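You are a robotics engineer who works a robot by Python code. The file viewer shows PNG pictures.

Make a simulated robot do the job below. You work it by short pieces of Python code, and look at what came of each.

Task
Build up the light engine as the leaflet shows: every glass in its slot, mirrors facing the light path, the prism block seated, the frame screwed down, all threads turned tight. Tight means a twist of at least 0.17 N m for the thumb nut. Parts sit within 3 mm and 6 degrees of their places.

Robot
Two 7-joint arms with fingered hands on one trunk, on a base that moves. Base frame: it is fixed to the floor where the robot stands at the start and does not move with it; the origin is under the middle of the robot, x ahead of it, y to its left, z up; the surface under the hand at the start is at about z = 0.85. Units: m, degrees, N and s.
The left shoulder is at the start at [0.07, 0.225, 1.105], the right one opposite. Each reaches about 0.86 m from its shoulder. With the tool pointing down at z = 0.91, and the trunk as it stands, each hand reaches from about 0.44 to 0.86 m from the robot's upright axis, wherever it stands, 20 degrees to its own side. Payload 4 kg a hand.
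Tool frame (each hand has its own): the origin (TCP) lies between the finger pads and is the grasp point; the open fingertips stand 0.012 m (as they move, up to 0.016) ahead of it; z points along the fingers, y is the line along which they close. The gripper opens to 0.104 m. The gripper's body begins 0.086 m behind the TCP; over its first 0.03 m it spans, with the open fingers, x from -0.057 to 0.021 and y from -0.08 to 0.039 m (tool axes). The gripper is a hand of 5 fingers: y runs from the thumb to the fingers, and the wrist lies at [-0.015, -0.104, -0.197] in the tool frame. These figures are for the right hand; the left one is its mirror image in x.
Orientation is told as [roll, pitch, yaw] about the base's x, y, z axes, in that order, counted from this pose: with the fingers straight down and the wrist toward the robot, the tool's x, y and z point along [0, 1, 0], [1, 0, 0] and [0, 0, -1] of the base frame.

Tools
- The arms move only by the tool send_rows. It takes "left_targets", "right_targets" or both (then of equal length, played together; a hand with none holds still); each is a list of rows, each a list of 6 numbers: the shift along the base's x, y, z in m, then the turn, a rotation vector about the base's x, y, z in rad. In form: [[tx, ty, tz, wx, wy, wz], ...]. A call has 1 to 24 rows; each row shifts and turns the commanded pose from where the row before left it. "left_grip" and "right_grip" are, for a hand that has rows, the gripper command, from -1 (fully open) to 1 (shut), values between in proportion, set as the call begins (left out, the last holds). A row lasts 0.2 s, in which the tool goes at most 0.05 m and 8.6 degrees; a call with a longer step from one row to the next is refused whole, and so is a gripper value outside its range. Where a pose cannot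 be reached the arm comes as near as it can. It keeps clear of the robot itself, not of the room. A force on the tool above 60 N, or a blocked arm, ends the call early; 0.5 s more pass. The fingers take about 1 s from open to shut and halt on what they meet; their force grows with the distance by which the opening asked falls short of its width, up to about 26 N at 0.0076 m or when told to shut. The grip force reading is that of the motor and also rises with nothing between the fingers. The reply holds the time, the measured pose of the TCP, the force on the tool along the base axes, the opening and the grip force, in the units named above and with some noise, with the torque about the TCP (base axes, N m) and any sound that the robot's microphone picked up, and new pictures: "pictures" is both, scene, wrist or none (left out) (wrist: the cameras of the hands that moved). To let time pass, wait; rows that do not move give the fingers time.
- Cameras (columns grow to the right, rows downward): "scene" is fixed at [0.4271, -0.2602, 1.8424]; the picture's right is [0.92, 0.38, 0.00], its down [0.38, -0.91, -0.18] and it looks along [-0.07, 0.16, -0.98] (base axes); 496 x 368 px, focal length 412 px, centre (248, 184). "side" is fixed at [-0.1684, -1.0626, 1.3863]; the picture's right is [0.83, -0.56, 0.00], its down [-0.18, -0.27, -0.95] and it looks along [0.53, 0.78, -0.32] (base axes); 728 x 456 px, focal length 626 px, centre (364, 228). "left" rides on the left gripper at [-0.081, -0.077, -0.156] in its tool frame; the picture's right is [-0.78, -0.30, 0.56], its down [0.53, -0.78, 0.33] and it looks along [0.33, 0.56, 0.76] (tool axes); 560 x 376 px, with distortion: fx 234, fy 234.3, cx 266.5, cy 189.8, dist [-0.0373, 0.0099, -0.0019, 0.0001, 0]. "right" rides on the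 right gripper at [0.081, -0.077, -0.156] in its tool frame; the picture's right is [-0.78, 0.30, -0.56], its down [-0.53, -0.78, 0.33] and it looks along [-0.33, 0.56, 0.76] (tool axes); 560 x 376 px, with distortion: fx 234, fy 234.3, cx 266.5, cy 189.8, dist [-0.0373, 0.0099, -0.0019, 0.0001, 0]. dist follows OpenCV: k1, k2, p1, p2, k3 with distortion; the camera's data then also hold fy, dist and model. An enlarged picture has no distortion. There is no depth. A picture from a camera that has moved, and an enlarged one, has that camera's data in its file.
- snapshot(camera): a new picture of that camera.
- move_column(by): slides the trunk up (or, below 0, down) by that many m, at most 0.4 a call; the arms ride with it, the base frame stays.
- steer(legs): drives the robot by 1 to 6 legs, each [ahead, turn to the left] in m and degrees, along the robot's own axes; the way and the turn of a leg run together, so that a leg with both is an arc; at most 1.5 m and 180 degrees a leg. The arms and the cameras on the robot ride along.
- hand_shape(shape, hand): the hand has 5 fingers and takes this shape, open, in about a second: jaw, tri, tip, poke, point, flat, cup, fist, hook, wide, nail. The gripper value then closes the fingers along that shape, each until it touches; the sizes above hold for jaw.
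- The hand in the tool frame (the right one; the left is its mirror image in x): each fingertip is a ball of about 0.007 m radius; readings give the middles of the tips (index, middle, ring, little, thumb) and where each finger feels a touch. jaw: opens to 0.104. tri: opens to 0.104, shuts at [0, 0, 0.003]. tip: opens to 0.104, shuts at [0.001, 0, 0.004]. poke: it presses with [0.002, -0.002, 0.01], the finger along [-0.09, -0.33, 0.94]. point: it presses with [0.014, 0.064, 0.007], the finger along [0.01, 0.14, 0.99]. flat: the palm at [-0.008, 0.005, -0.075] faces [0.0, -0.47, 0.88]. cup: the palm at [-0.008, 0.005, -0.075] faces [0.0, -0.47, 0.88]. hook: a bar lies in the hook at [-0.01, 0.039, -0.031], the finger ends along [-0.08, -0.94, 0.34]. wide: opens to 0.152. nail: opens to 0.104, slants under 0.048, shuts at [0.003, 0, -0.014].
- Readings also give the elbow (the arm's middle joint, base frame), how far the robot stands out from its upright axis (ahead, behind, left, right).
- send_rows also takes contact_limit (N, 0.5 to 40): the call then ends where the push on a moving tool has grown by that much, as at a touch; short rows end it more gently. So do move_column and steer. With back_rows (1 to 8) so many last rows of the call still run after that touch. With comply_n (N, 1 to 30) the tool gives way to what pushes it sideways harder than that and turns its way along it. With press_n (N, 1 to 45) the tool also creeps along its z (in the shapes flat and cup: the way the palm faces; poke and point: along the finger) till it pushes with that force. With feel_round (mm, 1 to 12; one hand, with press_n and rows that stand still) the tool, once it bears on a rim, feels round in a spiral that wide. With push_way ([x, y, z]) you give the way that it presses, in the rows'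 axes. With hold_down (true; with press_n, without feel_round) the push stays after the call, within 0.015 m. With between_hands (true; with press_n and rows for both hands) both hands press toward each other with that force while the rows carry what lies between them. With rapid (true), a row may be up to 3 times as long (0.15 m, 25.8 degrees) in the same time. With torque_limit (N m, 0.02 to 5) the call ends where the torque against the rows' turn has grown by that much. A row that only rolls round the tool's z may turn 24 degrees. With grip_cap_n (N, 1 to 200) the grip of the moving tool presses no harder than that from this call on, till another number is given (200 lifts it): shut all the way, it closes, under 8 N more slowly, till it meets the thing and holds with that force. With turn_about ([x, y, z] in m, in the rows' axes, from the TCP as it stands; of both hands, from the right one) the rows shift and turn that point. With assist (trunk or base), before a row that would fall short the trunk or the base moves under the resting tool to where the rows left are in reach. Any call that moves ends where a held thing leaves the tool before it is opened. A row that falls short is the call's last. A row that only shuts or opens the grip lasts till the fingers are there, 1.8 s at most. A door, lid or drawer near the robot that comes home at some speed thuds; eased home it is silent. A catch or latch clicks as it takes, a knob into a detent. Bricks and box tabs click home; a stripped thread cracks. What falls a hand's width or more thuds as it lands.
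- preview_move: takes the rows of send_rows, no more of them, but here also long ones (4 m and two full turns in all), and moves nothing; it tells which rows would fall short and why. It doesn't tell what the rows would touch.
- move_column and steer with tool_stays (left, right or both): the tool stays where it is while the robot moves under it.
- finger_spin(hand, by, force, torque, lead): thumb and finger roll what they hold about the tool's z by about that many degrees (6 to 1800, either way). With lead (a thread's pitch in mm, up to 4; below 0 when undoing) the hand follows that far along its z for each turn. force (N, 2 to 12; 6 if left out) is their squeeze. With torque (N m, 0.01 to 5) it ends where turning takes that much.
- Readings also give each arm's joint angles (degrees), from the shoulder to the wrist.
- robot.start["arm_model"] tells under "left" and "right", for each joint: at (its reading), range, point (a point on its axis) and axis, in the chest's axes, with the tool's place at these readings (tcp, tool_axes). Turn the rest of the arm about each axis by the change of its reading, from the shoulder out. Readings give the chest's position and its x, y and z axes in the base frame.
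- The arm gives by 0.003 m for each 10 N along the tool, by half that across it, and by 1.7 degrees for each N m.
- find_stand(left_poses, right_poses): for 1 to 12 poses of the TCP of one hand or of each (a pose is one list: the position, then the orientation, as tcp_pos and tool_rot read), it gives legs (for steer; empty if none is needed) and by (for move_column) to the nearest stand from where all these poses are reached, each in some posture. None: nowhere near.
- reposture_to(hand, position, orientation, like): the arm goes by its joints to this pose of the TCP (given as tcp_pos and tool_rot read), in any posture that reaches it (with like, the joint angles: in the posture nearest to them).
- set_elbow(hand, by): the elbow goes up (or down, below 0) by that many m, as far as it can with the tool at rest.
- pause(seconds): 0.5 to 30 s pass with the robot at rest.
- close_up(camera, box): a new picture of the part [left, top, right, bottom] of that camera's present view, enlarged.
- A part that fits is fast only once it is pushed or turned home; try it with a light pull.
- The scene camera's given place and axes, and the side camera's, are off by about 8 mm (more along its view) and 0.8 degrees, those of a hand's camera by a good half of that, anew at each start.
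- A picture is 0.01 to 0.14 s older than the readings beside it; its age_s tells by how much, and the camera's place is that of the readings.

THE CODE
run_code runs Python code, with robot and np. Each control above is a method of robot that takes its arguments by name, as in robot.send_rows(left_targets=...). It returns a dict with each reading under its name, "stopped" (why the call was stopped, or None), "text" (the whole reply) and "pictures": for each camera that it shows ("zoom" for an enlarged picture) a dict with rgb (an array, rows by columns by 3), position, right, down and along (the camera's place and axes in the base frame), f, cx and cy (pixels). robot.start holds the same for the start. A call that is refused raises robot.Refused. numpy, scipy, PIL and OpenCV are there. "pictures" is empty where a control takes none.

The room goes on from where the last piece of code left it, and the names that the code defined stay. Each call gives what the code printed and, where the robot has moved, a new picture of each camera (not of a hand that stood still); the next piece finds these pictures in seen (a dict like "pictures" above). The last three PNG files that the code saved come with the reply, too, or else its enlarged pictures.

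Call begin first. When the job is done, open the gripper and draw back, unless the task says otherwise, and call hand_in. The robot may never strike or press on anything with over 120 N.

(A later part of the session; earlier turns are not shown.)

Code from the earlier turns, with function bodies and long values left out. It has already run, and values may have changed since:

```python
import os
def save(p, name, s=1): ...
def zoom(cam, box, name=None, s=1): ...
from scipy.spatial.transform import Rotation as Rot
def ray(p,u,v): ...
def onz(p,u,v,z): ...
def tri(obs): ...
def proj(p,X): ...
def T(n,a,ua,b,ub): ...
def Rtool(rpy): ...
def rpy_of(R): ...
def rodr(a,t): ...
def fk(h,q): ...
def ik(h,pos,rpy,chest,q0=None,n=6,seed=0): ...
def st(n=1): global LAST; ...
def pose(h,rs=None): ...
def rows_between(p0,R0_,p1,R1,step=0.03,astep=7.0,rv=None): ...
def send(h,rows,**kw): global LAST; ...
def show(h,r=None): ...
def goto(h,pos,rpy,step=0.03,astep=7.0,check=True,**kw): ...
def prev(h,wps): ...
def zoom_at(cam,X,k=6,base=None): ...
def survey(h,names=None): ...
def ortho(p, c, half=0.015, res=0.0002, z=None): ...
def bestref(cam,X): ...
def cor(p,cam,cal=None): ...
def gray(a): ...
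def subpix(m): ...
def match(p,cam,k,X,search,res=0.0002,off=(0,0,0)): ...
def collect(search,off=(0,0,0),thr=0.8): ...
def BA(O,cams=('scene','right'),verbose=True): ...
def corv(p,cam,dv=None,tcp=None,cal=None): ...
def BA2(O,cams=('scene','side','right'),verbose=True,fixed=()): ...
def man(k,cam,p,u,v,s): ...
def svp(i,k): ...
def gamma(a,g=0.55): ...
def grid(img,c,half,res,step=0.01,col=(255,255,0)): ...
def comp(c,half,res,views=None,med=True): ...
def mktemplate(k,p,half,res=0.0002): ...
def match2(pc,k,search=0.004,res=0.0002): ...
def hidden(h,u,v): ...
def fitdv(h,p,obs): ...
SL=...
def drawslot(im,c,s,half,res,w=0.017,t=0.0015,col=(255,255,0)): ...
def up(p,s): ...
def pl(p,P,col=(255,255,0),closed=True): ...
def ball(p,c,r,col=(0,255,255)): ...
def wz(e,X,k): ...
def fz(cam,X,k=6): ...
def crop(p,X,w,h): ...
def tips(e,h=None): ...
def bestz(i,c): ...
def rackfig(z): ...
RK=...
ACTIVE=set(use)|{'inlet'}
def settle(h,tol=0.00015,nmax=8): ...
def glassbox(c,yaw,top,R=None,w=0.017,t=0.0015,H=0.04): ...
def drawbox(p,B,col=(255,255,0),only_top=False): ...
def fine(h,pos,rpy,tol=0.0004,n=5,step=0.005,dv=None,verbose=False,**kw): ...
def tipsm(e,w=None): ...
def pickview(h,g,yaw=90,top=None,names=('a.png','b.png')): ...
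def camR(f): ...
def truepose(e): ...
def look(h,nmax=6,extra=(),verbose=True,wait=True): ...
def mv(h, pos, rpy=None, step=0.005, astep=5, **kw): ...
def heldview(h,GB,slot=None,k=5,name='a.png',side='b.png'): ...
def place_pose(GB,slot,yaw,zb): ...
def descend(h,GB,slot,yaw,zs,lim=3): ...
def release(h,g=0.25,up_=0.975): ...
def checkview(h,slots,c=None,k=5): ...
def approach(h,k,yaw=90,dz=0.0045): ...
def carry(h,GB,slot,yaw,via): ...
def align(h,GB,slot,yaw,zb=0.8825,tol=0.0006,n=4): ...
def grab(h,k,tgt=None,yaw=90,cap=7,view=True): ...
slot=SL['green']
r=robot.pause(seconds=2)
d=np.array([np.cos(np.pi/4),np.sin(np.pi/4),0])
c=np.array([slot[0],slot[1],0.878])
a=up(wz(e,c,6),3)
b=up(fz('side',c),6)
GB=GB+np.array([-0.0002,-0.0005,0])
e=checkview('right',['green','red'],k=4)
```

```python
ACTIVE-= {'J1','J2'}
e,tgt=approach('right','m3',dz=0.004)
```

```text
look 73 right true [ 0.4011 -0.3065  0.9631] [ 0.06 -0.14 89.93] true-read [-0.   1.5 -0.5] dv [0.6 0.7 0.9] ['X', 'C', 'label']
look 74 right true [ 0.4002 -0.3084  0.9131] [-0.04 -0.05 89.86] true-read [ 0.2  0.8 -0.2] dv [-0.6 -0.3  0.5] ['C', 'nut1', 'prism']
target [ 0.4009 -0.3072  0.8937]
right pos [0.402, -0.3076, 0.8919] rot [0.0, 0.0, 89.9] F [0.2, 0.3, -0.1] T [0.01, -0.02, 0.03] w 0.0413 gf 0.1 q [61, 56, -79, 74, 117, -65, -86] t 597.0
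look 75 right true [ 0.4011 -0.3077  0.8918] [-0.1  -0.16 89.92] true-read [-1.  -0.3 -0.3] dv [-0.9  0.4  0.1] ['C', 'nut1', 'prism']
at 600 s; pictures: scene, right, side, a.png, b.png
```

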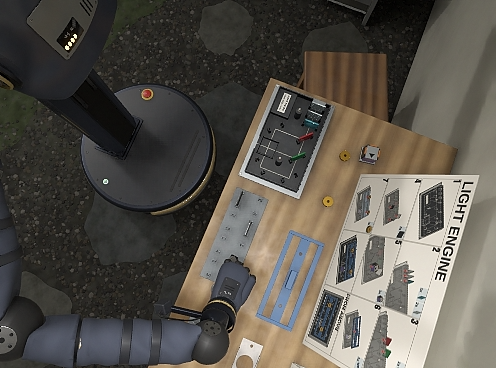

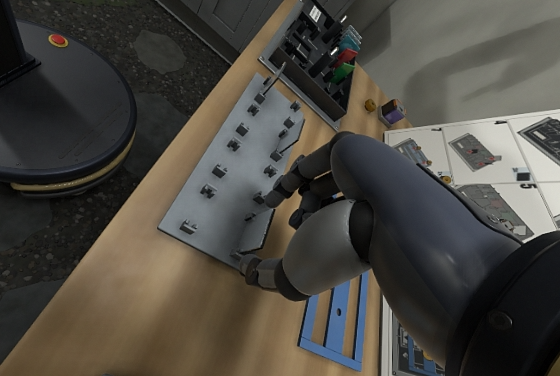

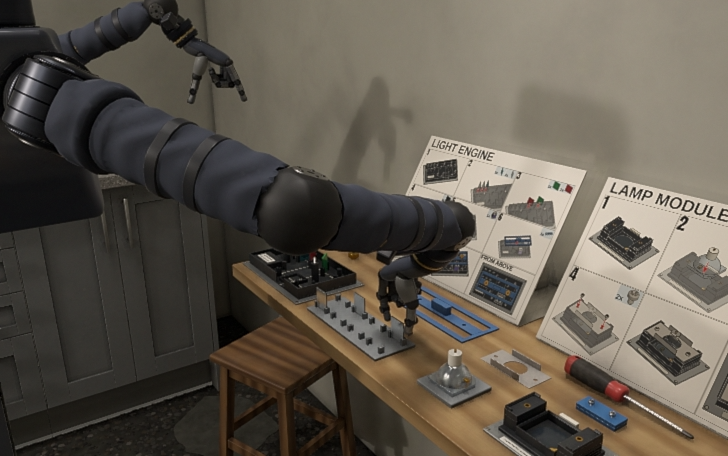

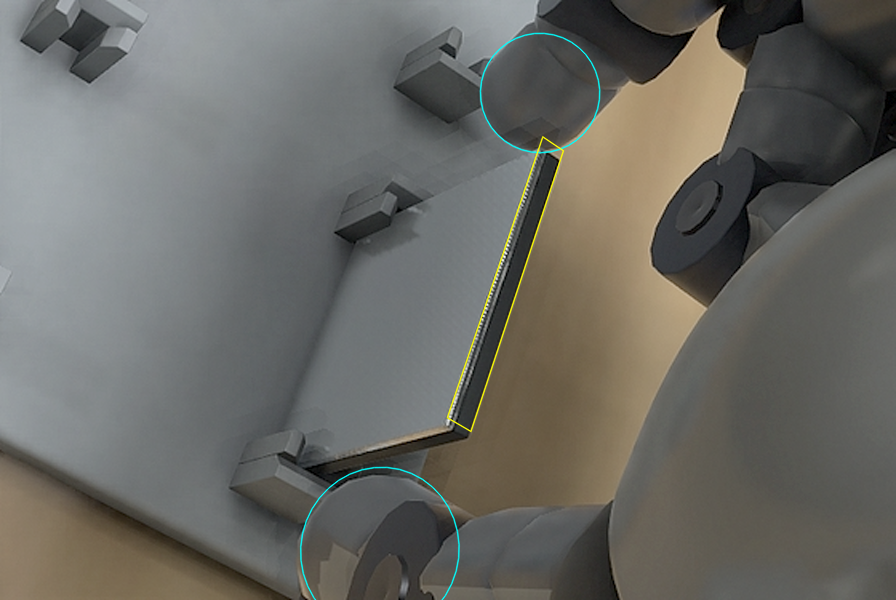

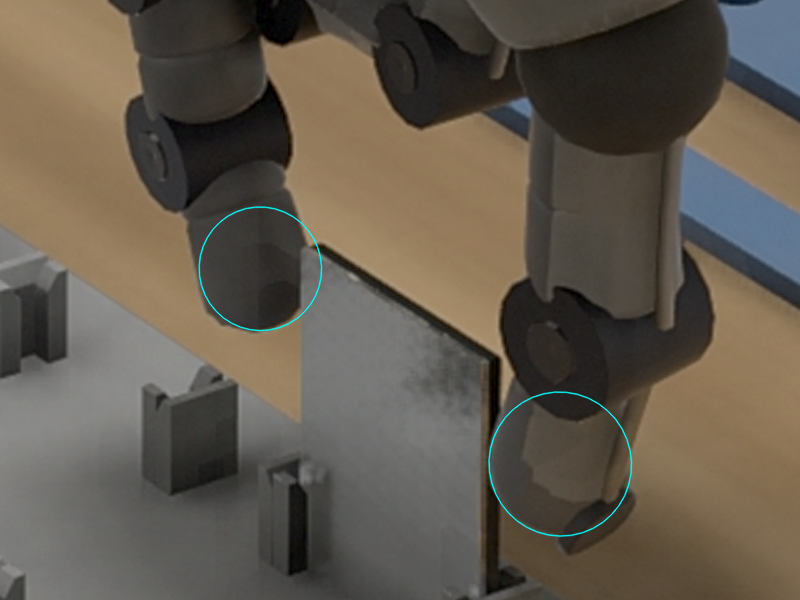

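```python
RK['m3']=(0.3997,-0.3083)
GB=grab('right','m3',np.array([0.4008,-0.3081,0.8937]))
slot=SL['mA']
e=carry('right',GB,slot,45,[[0.42,-0.15,0.985,0,0,65]])
```

```text
right pos [0.4015, -0.3076, 0.8934] rot [0.1, 0.4, 90.1] F [0.3, 0.6, 0.0] T [0.0, -0.02, -0.04] w 0.0278 gf 7.3 q [63, 56, -81, 75, 118, -65, -86] t 605.0
[[-0.0004, 0.0174, 0.0042], None, None, None, [-0.0003, -0.0171, 0.0038]]
look 76 right true [ 0.4005 -0.3077  0.8939] [ 0.05  0.28 90.16] true-read [-1.  -0.1  0.5] dv [-0.   0.3 -0.3] ['C', 'nut1', 'prism']
GB centre [ 0.7247 -0.3741 36.2148]
right pos [0.4007, -0.3084, 0.9691] rot [0.0, 0.4, 90.1] F [0.4, -0.6, -0.1] T [-0.01, -0.02, 0.03] w 0.0278 gf 6.8 q [68, 60, -78, 81, 117, -71, -78] t 610.9
look 77 right true [ 0.4008 -0.3086  0.9692] [ 0.14  0.33 90.17] true-read [ 0.3 -0.1  0.5] dv [-0.4 -0.4  1.4] ['X', 'C', 'label', 'prism']
glass bottom centre [ 0.4    -0.3092  0.933 ] top centre [ 0.4    -0.3092  0.973 ]
right pos [0.4459, -0.0393, 0.9751] rot [0.2, 0.1, 44.8] F [0.2, 0.0, -0.5] T [0.01, -0.02, -0.01] w 0.0274 gf 6.9 q [76, 34, -89, 97, 63, -50, 25] t 618.3
look 78 right true [ 0.4457 -0.0395  0.9755] [ 0.13  0.17 44.86] true-read [-0.1 -0.1  0.5] dv [-0.1 -0.8 -0.1] ['B', 'X', 'C', 'A', 'label', 'nut1']
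right pos [0.4469, -0.0411, 0.9214] rot [-0.4, -0.1, 45.0] F [0.6, 0.7, -0.1] T [0.02, -0.04, 0.0] w 0.0289 gf 7.0 q [71, 33, -92, 93, 57, -45, 25] t 623.7
look 79 right true [ 0.4465 -0.0413  0.9233] [-0.43 -0.08 44.87] true-read [-0.3 -0.3  1.7] dv [-0.4  0.4  0.5] ['B', 'X', 'A', 'C', 'label', 'nut1']
glass bottom centre [ 0.4459 -0.0412  0.8871] top centre [ 0.4455 -0.0412  0.9271]
at 628 s; pictures: scene, right, side, c.png, a.png, b.png
```

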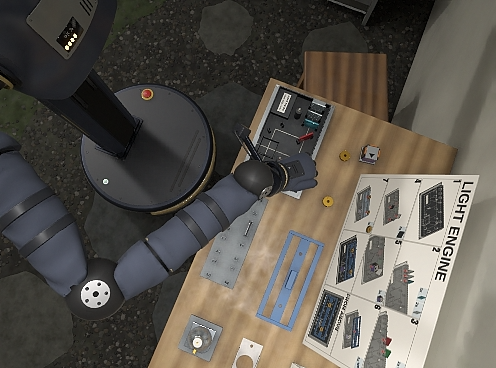

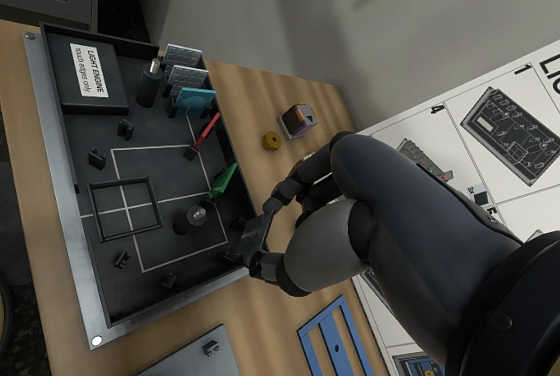

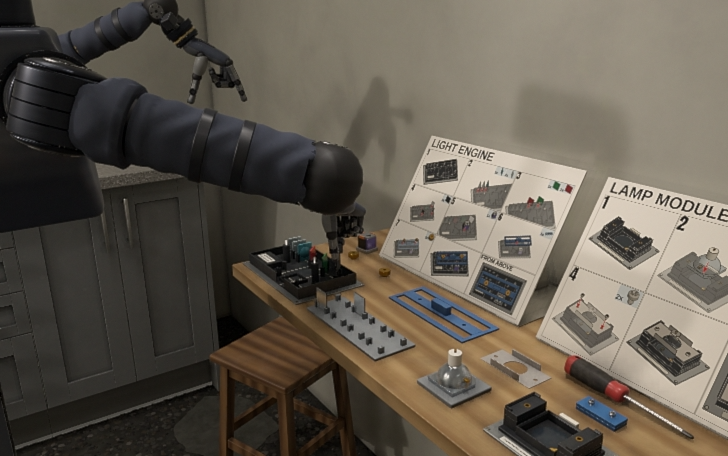

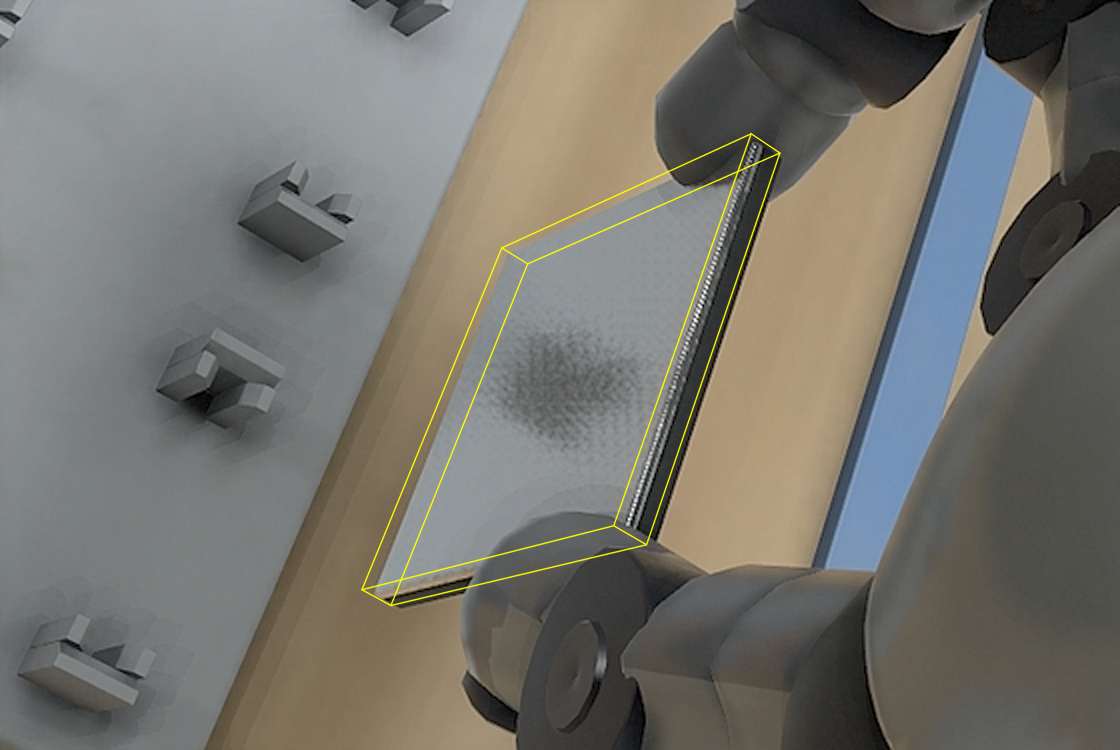

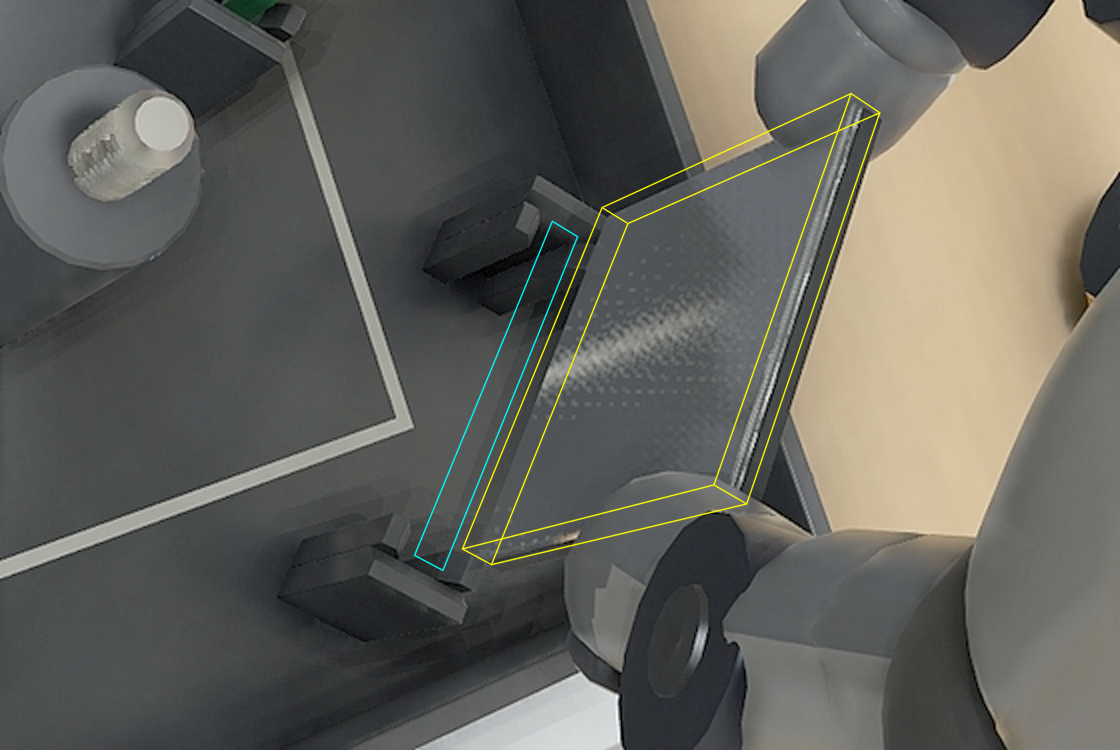

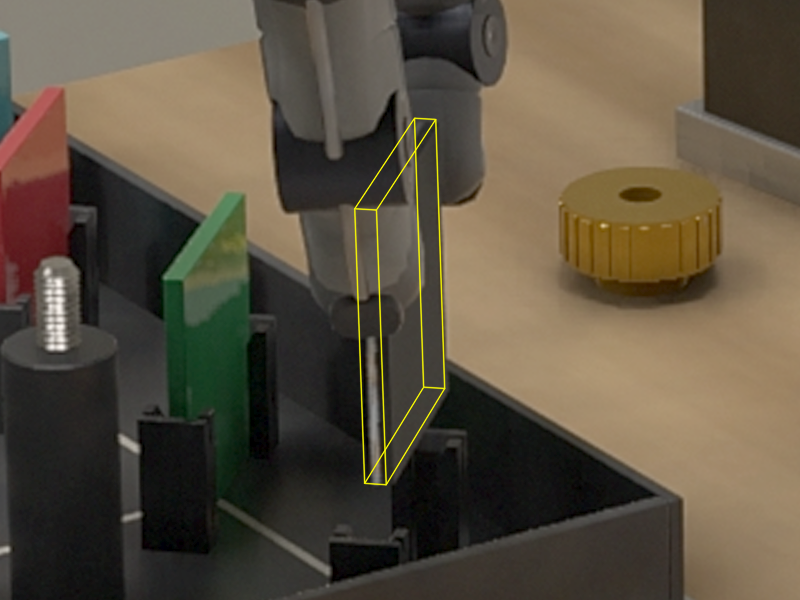

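```python
def adj(GB,dx=0,dy=0,dz=0,dyaw=0):
    c=GB.mean(0); Rz=Rot.from_rotvec([0,0,-np.radians(dyaw)]).as_matrix()
    return (GB-c)@Rz.T+c+np.array([dx,dy,dz])/1000
GB=adj(GB,-0.7,-0.4,0,1.1); yaw=43.9
align('right',GB,slot,yaw,tol=0.0007)
e=heldview('right',GB,slot,name='c.png',side=None)
s=descend('right',GB,slot,yaw,[0.872,0.862])
e=heldview('right',GB,slot,k=4)
```

```text
align err [-0.6  0. ] zb 0.8823 ['B', 'X', 'A', 'C', 'label', 'nut1']
look 81 right true [ 0.4453 -0.0401  0.9185] [ 0.27  0.17 44.36] true-read [-0.7  0.9  0.3] dv [ 0.2 -0.3  1. ] ['B', 'X', 'A', 'C', 'label', 'nut1']
glass bottom centre [ 0.4446 -0.0406  0.8823] top centre [ 0.4446 -0.0408  0.9223]
zb 0.872 F [0.25, 0.05, -0.3] z 0.9074 w 0.0276 
zb 0.862 F [-0.12, -0.18, -0.12] z 0.8973 w 0.0276 
look 82 right true [ 0.4456 -0.0402  0.8986] [ 0.04 -0.18 43.85] true-read [-1.   0.5  1.2] dv [ 0.3 -0.5  0.7] ['B', 'X', 'C', 'label', 'nut1', 'prism']
glass bottom centre [ 0.4451 -0.0406  0.8624] top centre [ 0.4448 -0.0409  0.9024]
at 648 s; pictures: scene, right, side, c.png, a.png, b.png
```

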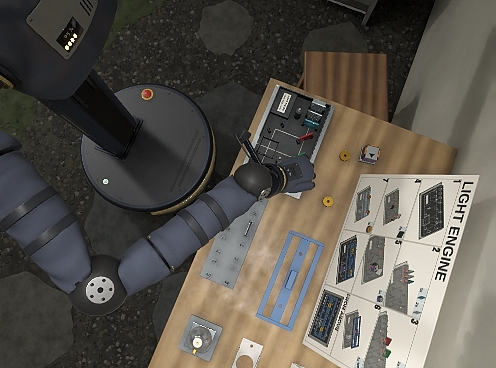

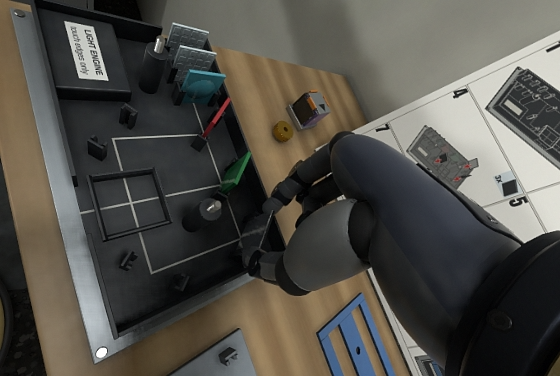

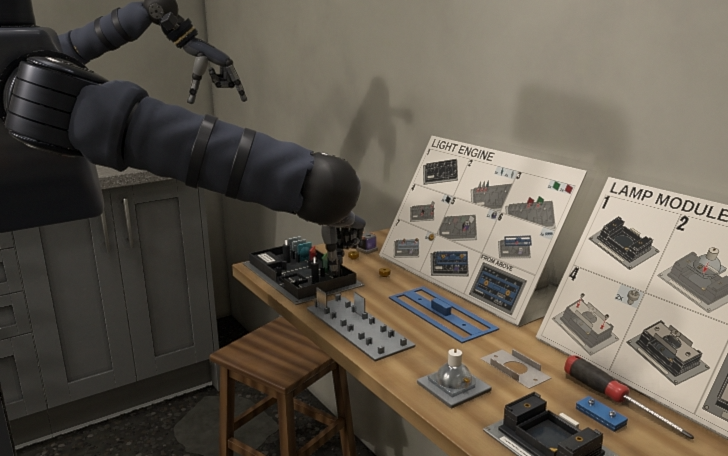

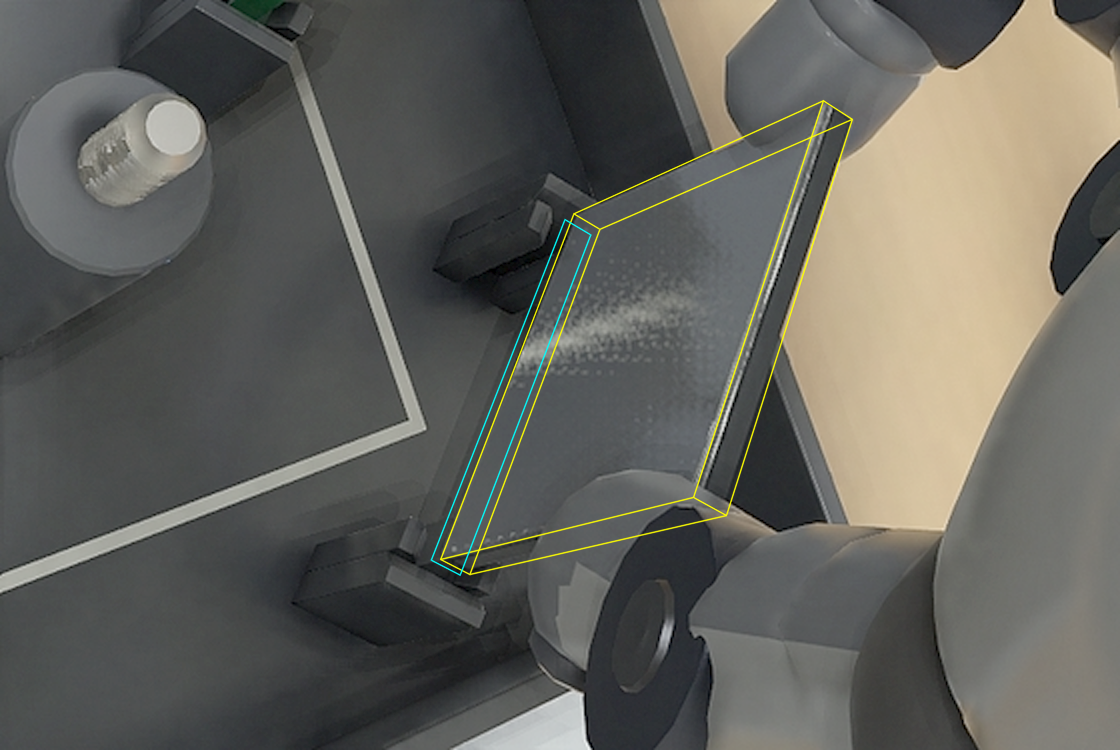

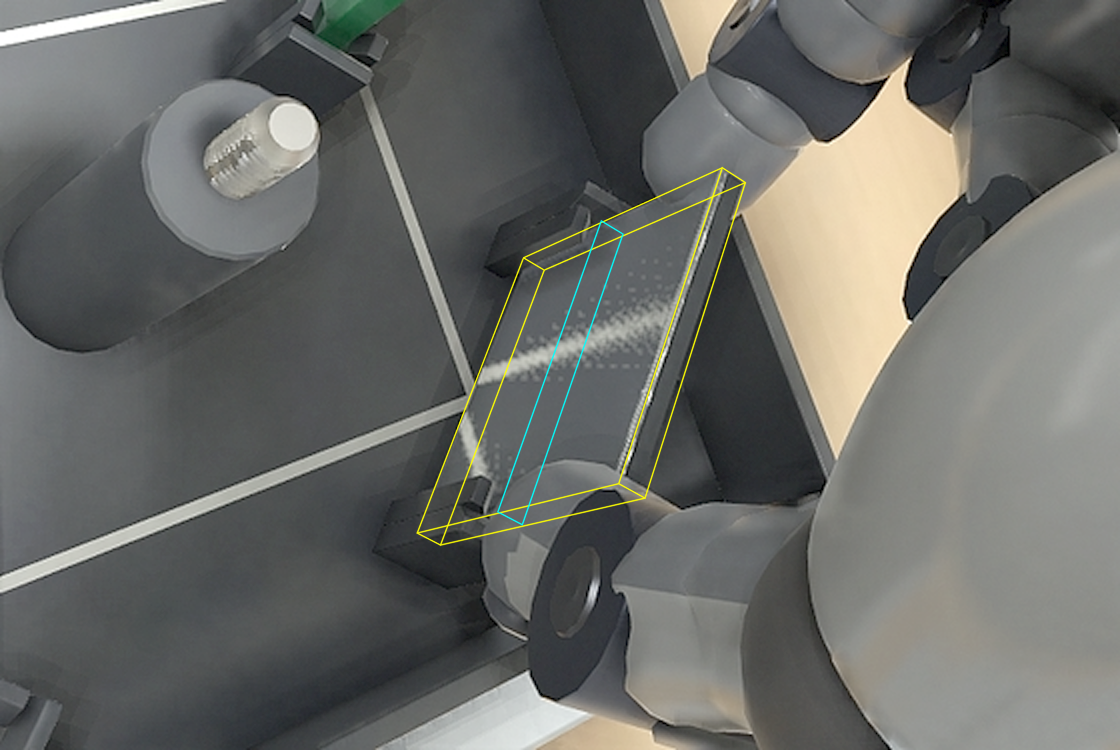

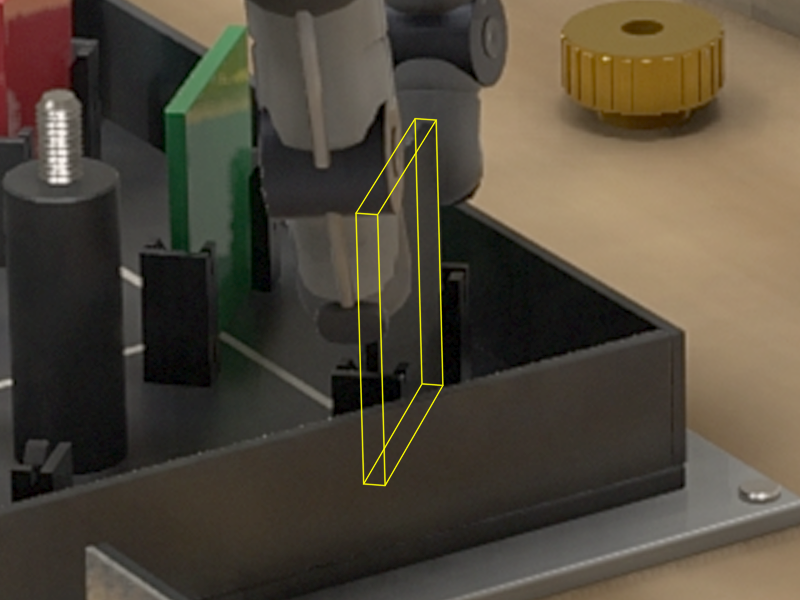

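```python
descend('right',GB,slot,yaw,[0.8603],lim=2)
release('right',0.25)
ACTIVE-={'A'}
e=checkview('right',['green','mA'],k=4); os.replace('a.png','c.png')
mv('right',[0.41,-0.12,0.985],[0,0,70],step=0.025,grip=0.18)
e,tgt=approach('right','m2',dz=0.004)
```

```text
zb 0.8603 F [0.14, -0.38, -0.12] z 0.8953 w 0.0286 
right pos [0.4463, -0.0398, 0.8953] rot [0.1, -0.2, 43.8] F [0.0, -0.2, 0.0] T [0.0, -0.01, 0.02] w 0.0371 gf 0.1 q [68, 32, -92, 91, 54, -42, 27] t 653.2
right pos [0.4465, -0.0403, 0.9717] rot [0.1, -0.3, 43.8] F [-0.3, -0.3, -0.5] T [0.03, 0.02, 0.03] w 0.0371 gf 0.0 q [75, 34, -90, 98, 61, -50, 27] t 657.0
look 83 right true [ 0.4457 -0.0397  0.9726] [ 0.11 -0.28 43.85] true-read [-1.   0.3  0.9] dv [-0.1 -0.4  1.5] ['B', 'X', 'C', 'label', 'nut1', 'prism']
look 84 right true [ 0.4007 -0.1911  0.9659] [-0.25  0.16 89.82] true-read [-1.2  0.8  1.1] dv [0.5 0.7 0.6] ['B', 'X', 'C', 'label']
look 85 right true [ 0.4026 -0.1911  0.9134] [-0.21  0.2  89.85] true-read [-0.4  1.   1.6] dv [-0.4  0.3  0.6] ['B', 'X', 'C', 'label']
target [ 0.4011 -0.1913  0.8937]
right pos [0.4004, -0.193, 0.8911] rot [0.5, -0.1, 90.3] F [0.9, -0.7, 0.9] T [0.02, 0.0, 0.03] w 0.0419 gf 0.1 q [64, 48, -84, 83, 110, -57, -70] t 672.7
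look 86 right true [ 0.4006 -0.1919  0.8918] [ 0.45 -0.1  90.33] true-read [0.1 1.2 0.5] dv [0.3 0.1 0.6] ['X', 'C', 'label']
at 676 s; pictures: scene, right, side, c.png, a.png, b.png
```

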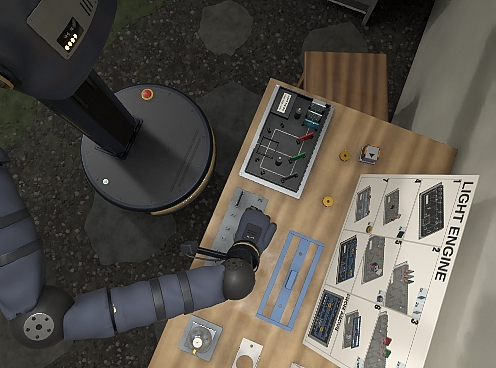

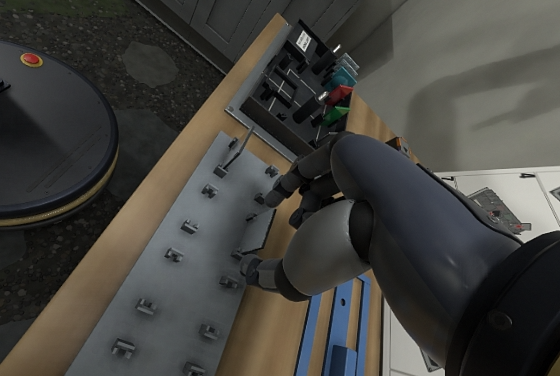

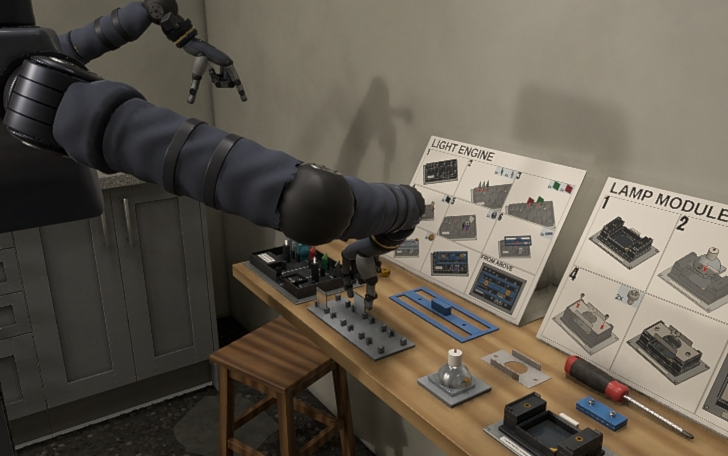

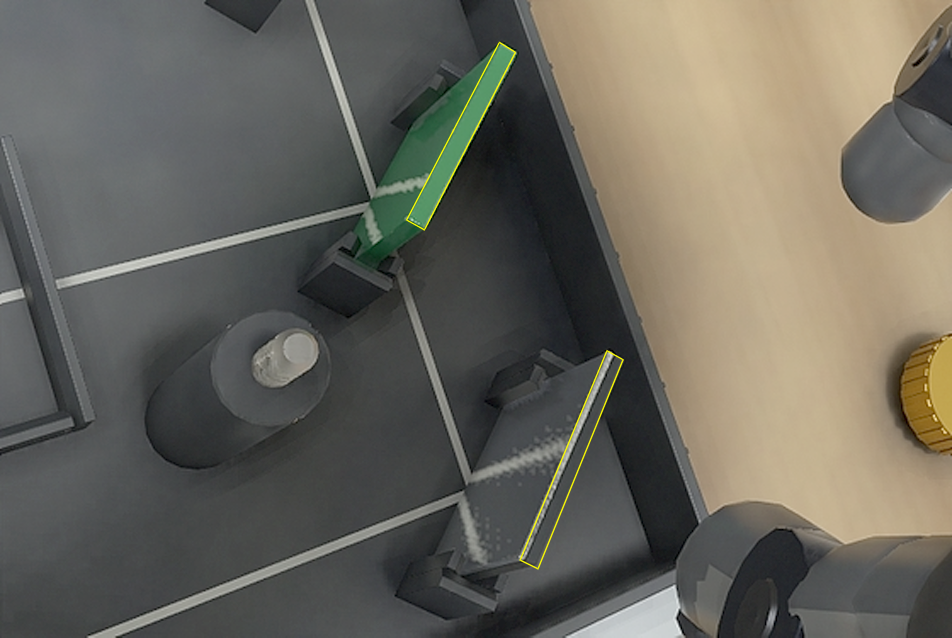

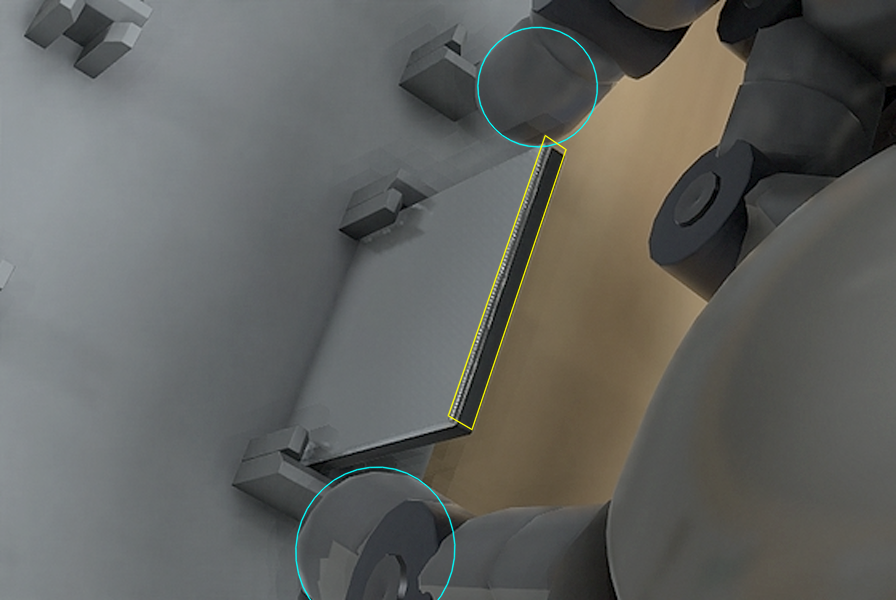

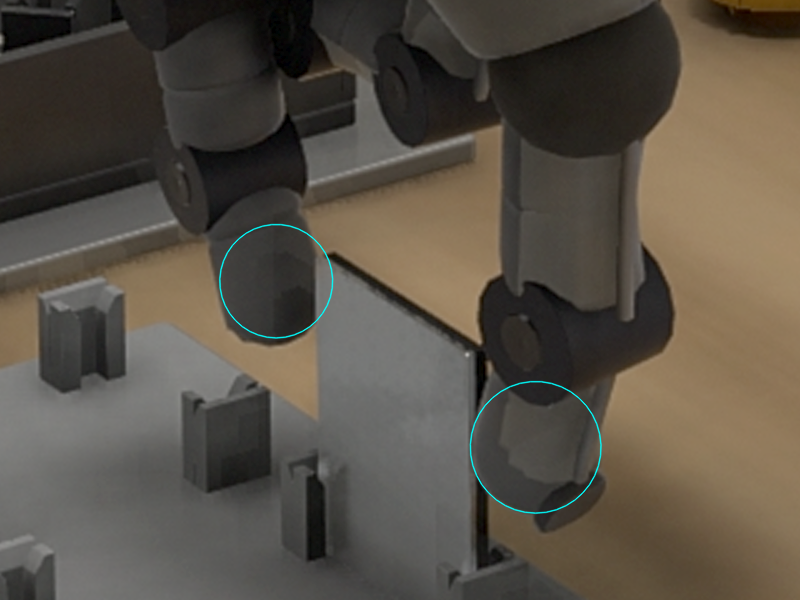

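```python
RK['m2']=(0.3999,-0.1920)
GB=grab('right','m2',np.array([0.4011,-0.1918,0.8935]))
slot=SL['mB']
mv('right',[0.39,-0.12,0.975],[0,0,25],step=0.02); show('right')
prev('right',[list(place_pose(GB,slot,-45,0.94))+[0,0,-45],list(place_pose(GB,slot,-45,0.86))+[0,0,-45]])
e=carry('right',GB,slot,-45,[])
```

```text
right pos [0.4003, -0.1908, 0.8932] rot [-0.2, 0.2, 89.8] F [-0.2, 1.6, 0.0] T [0.0, 0.0, 0.02] w 0.0288 gf 6.5 q [64, 48, -84, 84, 110, -56, -69] t 680.3
[[-0.0004, 0.0152, 0.0042], None, None, None, [0.0004, -0.018, 0.004]]
look 87 right true [ 0.4013 -0.1914  0.8931] [-0.21  0.14 89.9 ] true-read [ 0.9 -0.6 -0.1] dv [-0.1 -0.3 -0. ] ['X', 'C', 'label']
GB centre [ 1.5492 -0.5455 35.4155]
right pos [0.4018, -0.1914, 0.9684] rot [-0.2, 0.2, 89.9] F [0.3, 0.4, -0.4] T [0.01, 0.0, 0.02] w 0.0292 gf 6.5 q [72, 52, -83, 90, 110, -62, -62] t 686.3
look 88 right true [ 0.4018 -0.1912  0.9693] [-0.23  0.16 89.86] true-read [-0.1  0.2  1. ] dv [0.1 0.8 0.3] ['B', 'X', 'C', 'label']
glass bottom centre [ 0.4004 -0.1919  0.9339] top centre [ 0.4004 -0.1918  0.9739]
right pos [0.3893, -0.1201, 0.9753] rot [0.1, -0.1, 25.0] F [-0.6, 0.3, 0.1] T [0.03, 0.02, -0.03] w 0.0289 gf 6.8 q [71, 49, -87, 117, 44, -60, 53] t 692.3
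every row is in reach
right fingertips at the last pose, as now bent (base frame): [[0.384, -0.057, 0.889], [0.362, -0.046, 0.951], [0.348, -0.057, 0.959], [0.339, -0.064, 0.964], [0.353, -0.025, 0.89]]
right pos [0.3678, -0.0428, 0.9738] rot [0.1, 0.0, -45.1] F [0.2, 0.0, -0.2] T [-0.02, 0.0, -0.01] w 0.026 gf 7.2 q [72, 15, -90, 104, 44, -115, 128] t 696.2
look 89 right true [ 0.3682 -0.0418  0.9744] [ -0.05   0.06 -45.12] true-read [-0.1  0.8  1. ] dv [ 0.5 -0.4  0.3] ['C', 'X', 'B', 'nut1', 'nut2']
right pos [0.3677, -0.0425, 0.919] rot [0.1, 0.0, -45.1] F [0.8, -0.3, 0.3] T [0.03, -0.02, 0.0] w 0.026 gf 6.9 q [76, 13, -103, 100, 48, -104, 136] t 700.9
look 90 right true [ 0.3674 -0.0416  0.92  ] [  0.01   0.1  -45.09] true-read [-0.8  0.7  0.8] dv [ 0.3 -0.6  1.4] ['C', 'X', 'B', 'nut1', 'nut2']
glass bottom centre [ 0.3681 -0.0401  0.8846] top centre [ 0.368  -0.0402  0.9246]
at 705 s; pictures: scene, right, side, c.png, a.png, b.png
```

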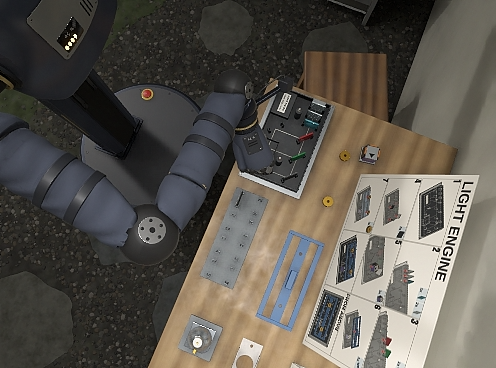

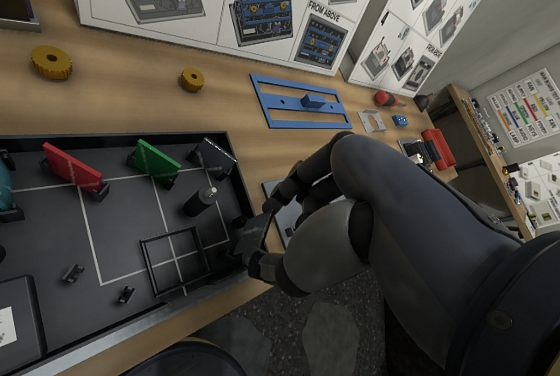

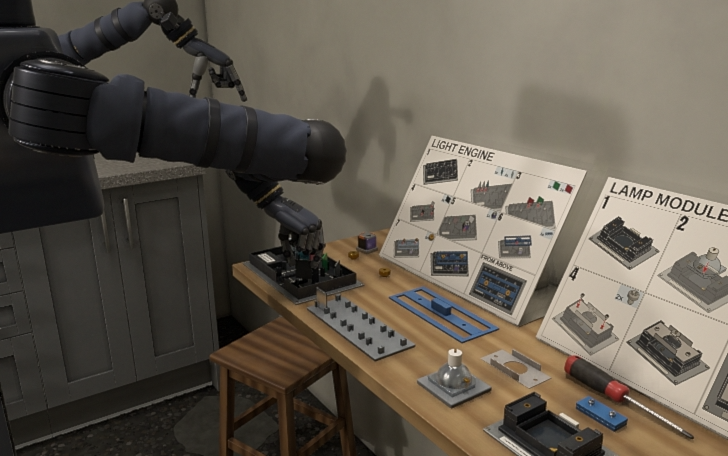

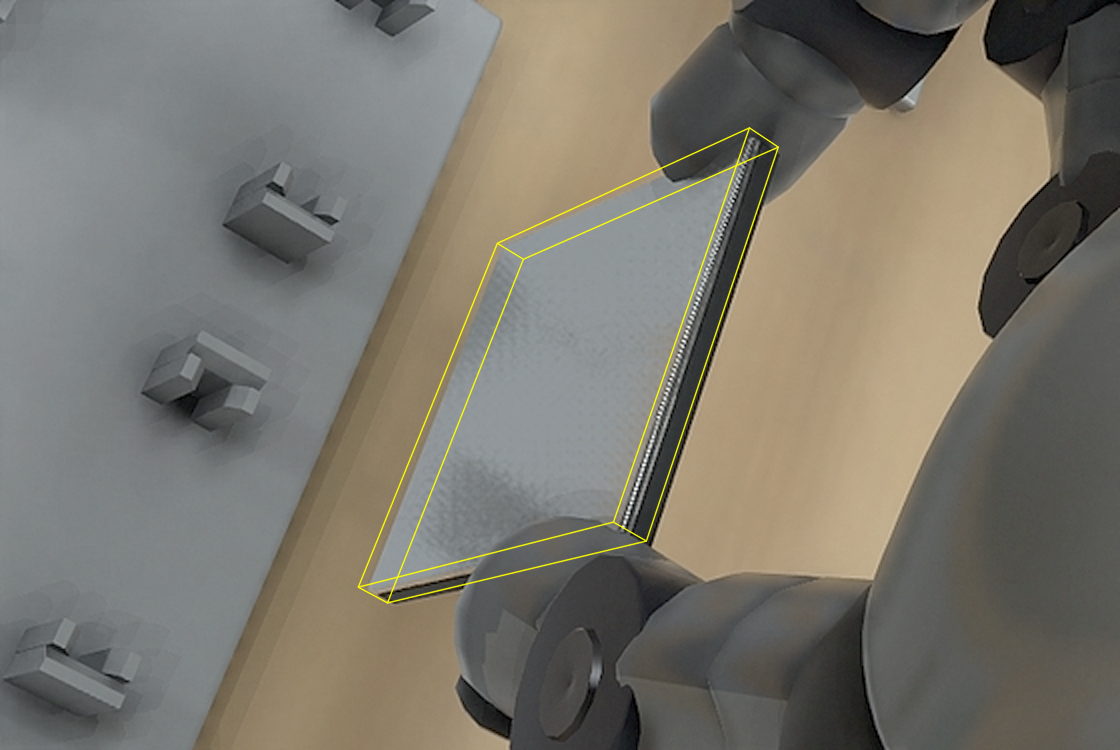

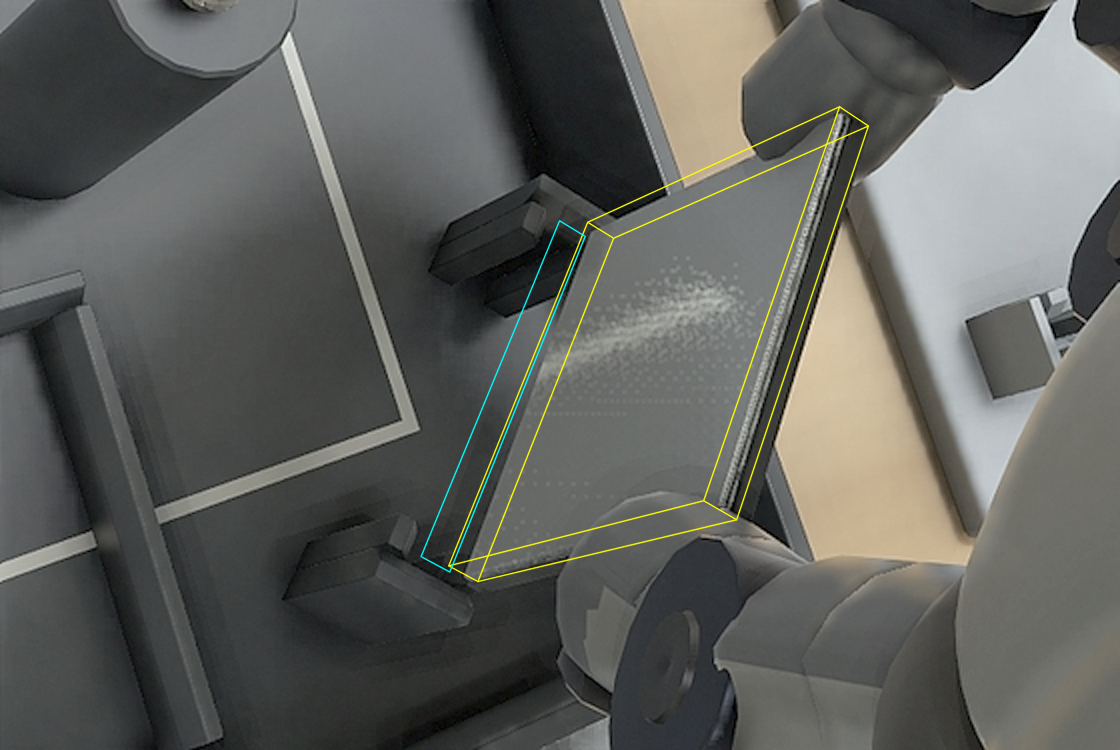

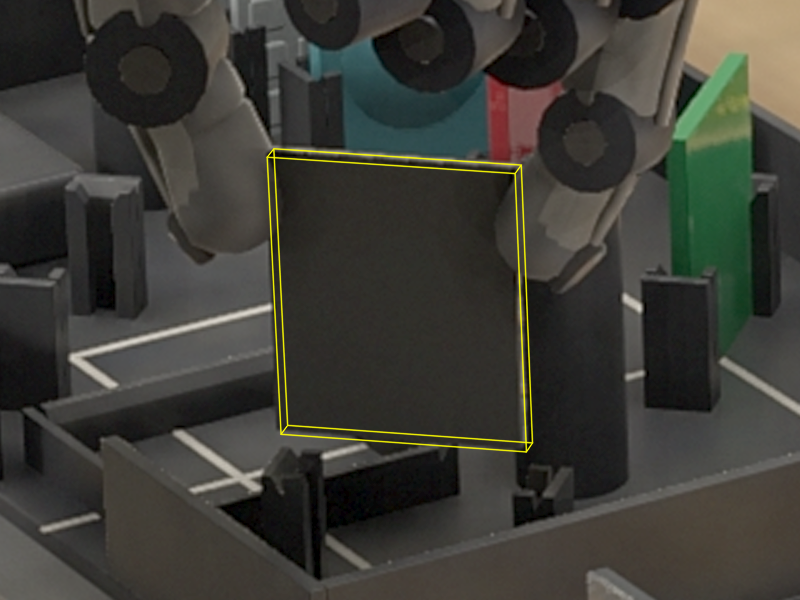

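```python
GB=adj(GB,-0.7,-0.7,0,0.9); yaw=-45.8
align('right',GB,slot,yaw,tol=0.0007)
e=heldview('right',GB,slot,name='c.png',side=None)
s=descend('right',GB,slot,yaw,[0.872,0.862])
e=heldview('right',GB,slot,k=4)
```

```text
align err [-0.5 -0.2] zb 0.882 ['C', 'X', 'B', 'nut1', 'nut2']
look 92 right true [ 0.3692 -0.0422  0.9174] [ -0.04   0.06 -45.63] true-read [-0.9  0.6  1.5] dv [1.2 0.2 1.3] ['C', 'X', 'B', 'nut1', 'nut2']
glass bottom centre [ 0.3689 -0.0407  0.882 ] top centre [ 0.3687 -0.0408  0.922 ]
zb 0.872 F [-0.42, 0.7, -0.07] z 0.9073 w 0.0291 
zb 0.862 F [-0.42, -0.66, -0.01] z 0.897 w 0.0291 
look 93 right true [ 0.3708 -0.0413  0.8974] [  0.02   0.07 -45.59] true-read [-1.4  0.2  0.4] dv [ 0.1 -0.2  0.5] ['C', 'X', 'nut1', 'nut2']
glass bottom centre [ 0.3705 -0.0398  0.8619] top centre [ 0.3703 -0.0398  0.9019]
at 721 s; pictures: scene, right, side, c.png, a.png, b.png
```

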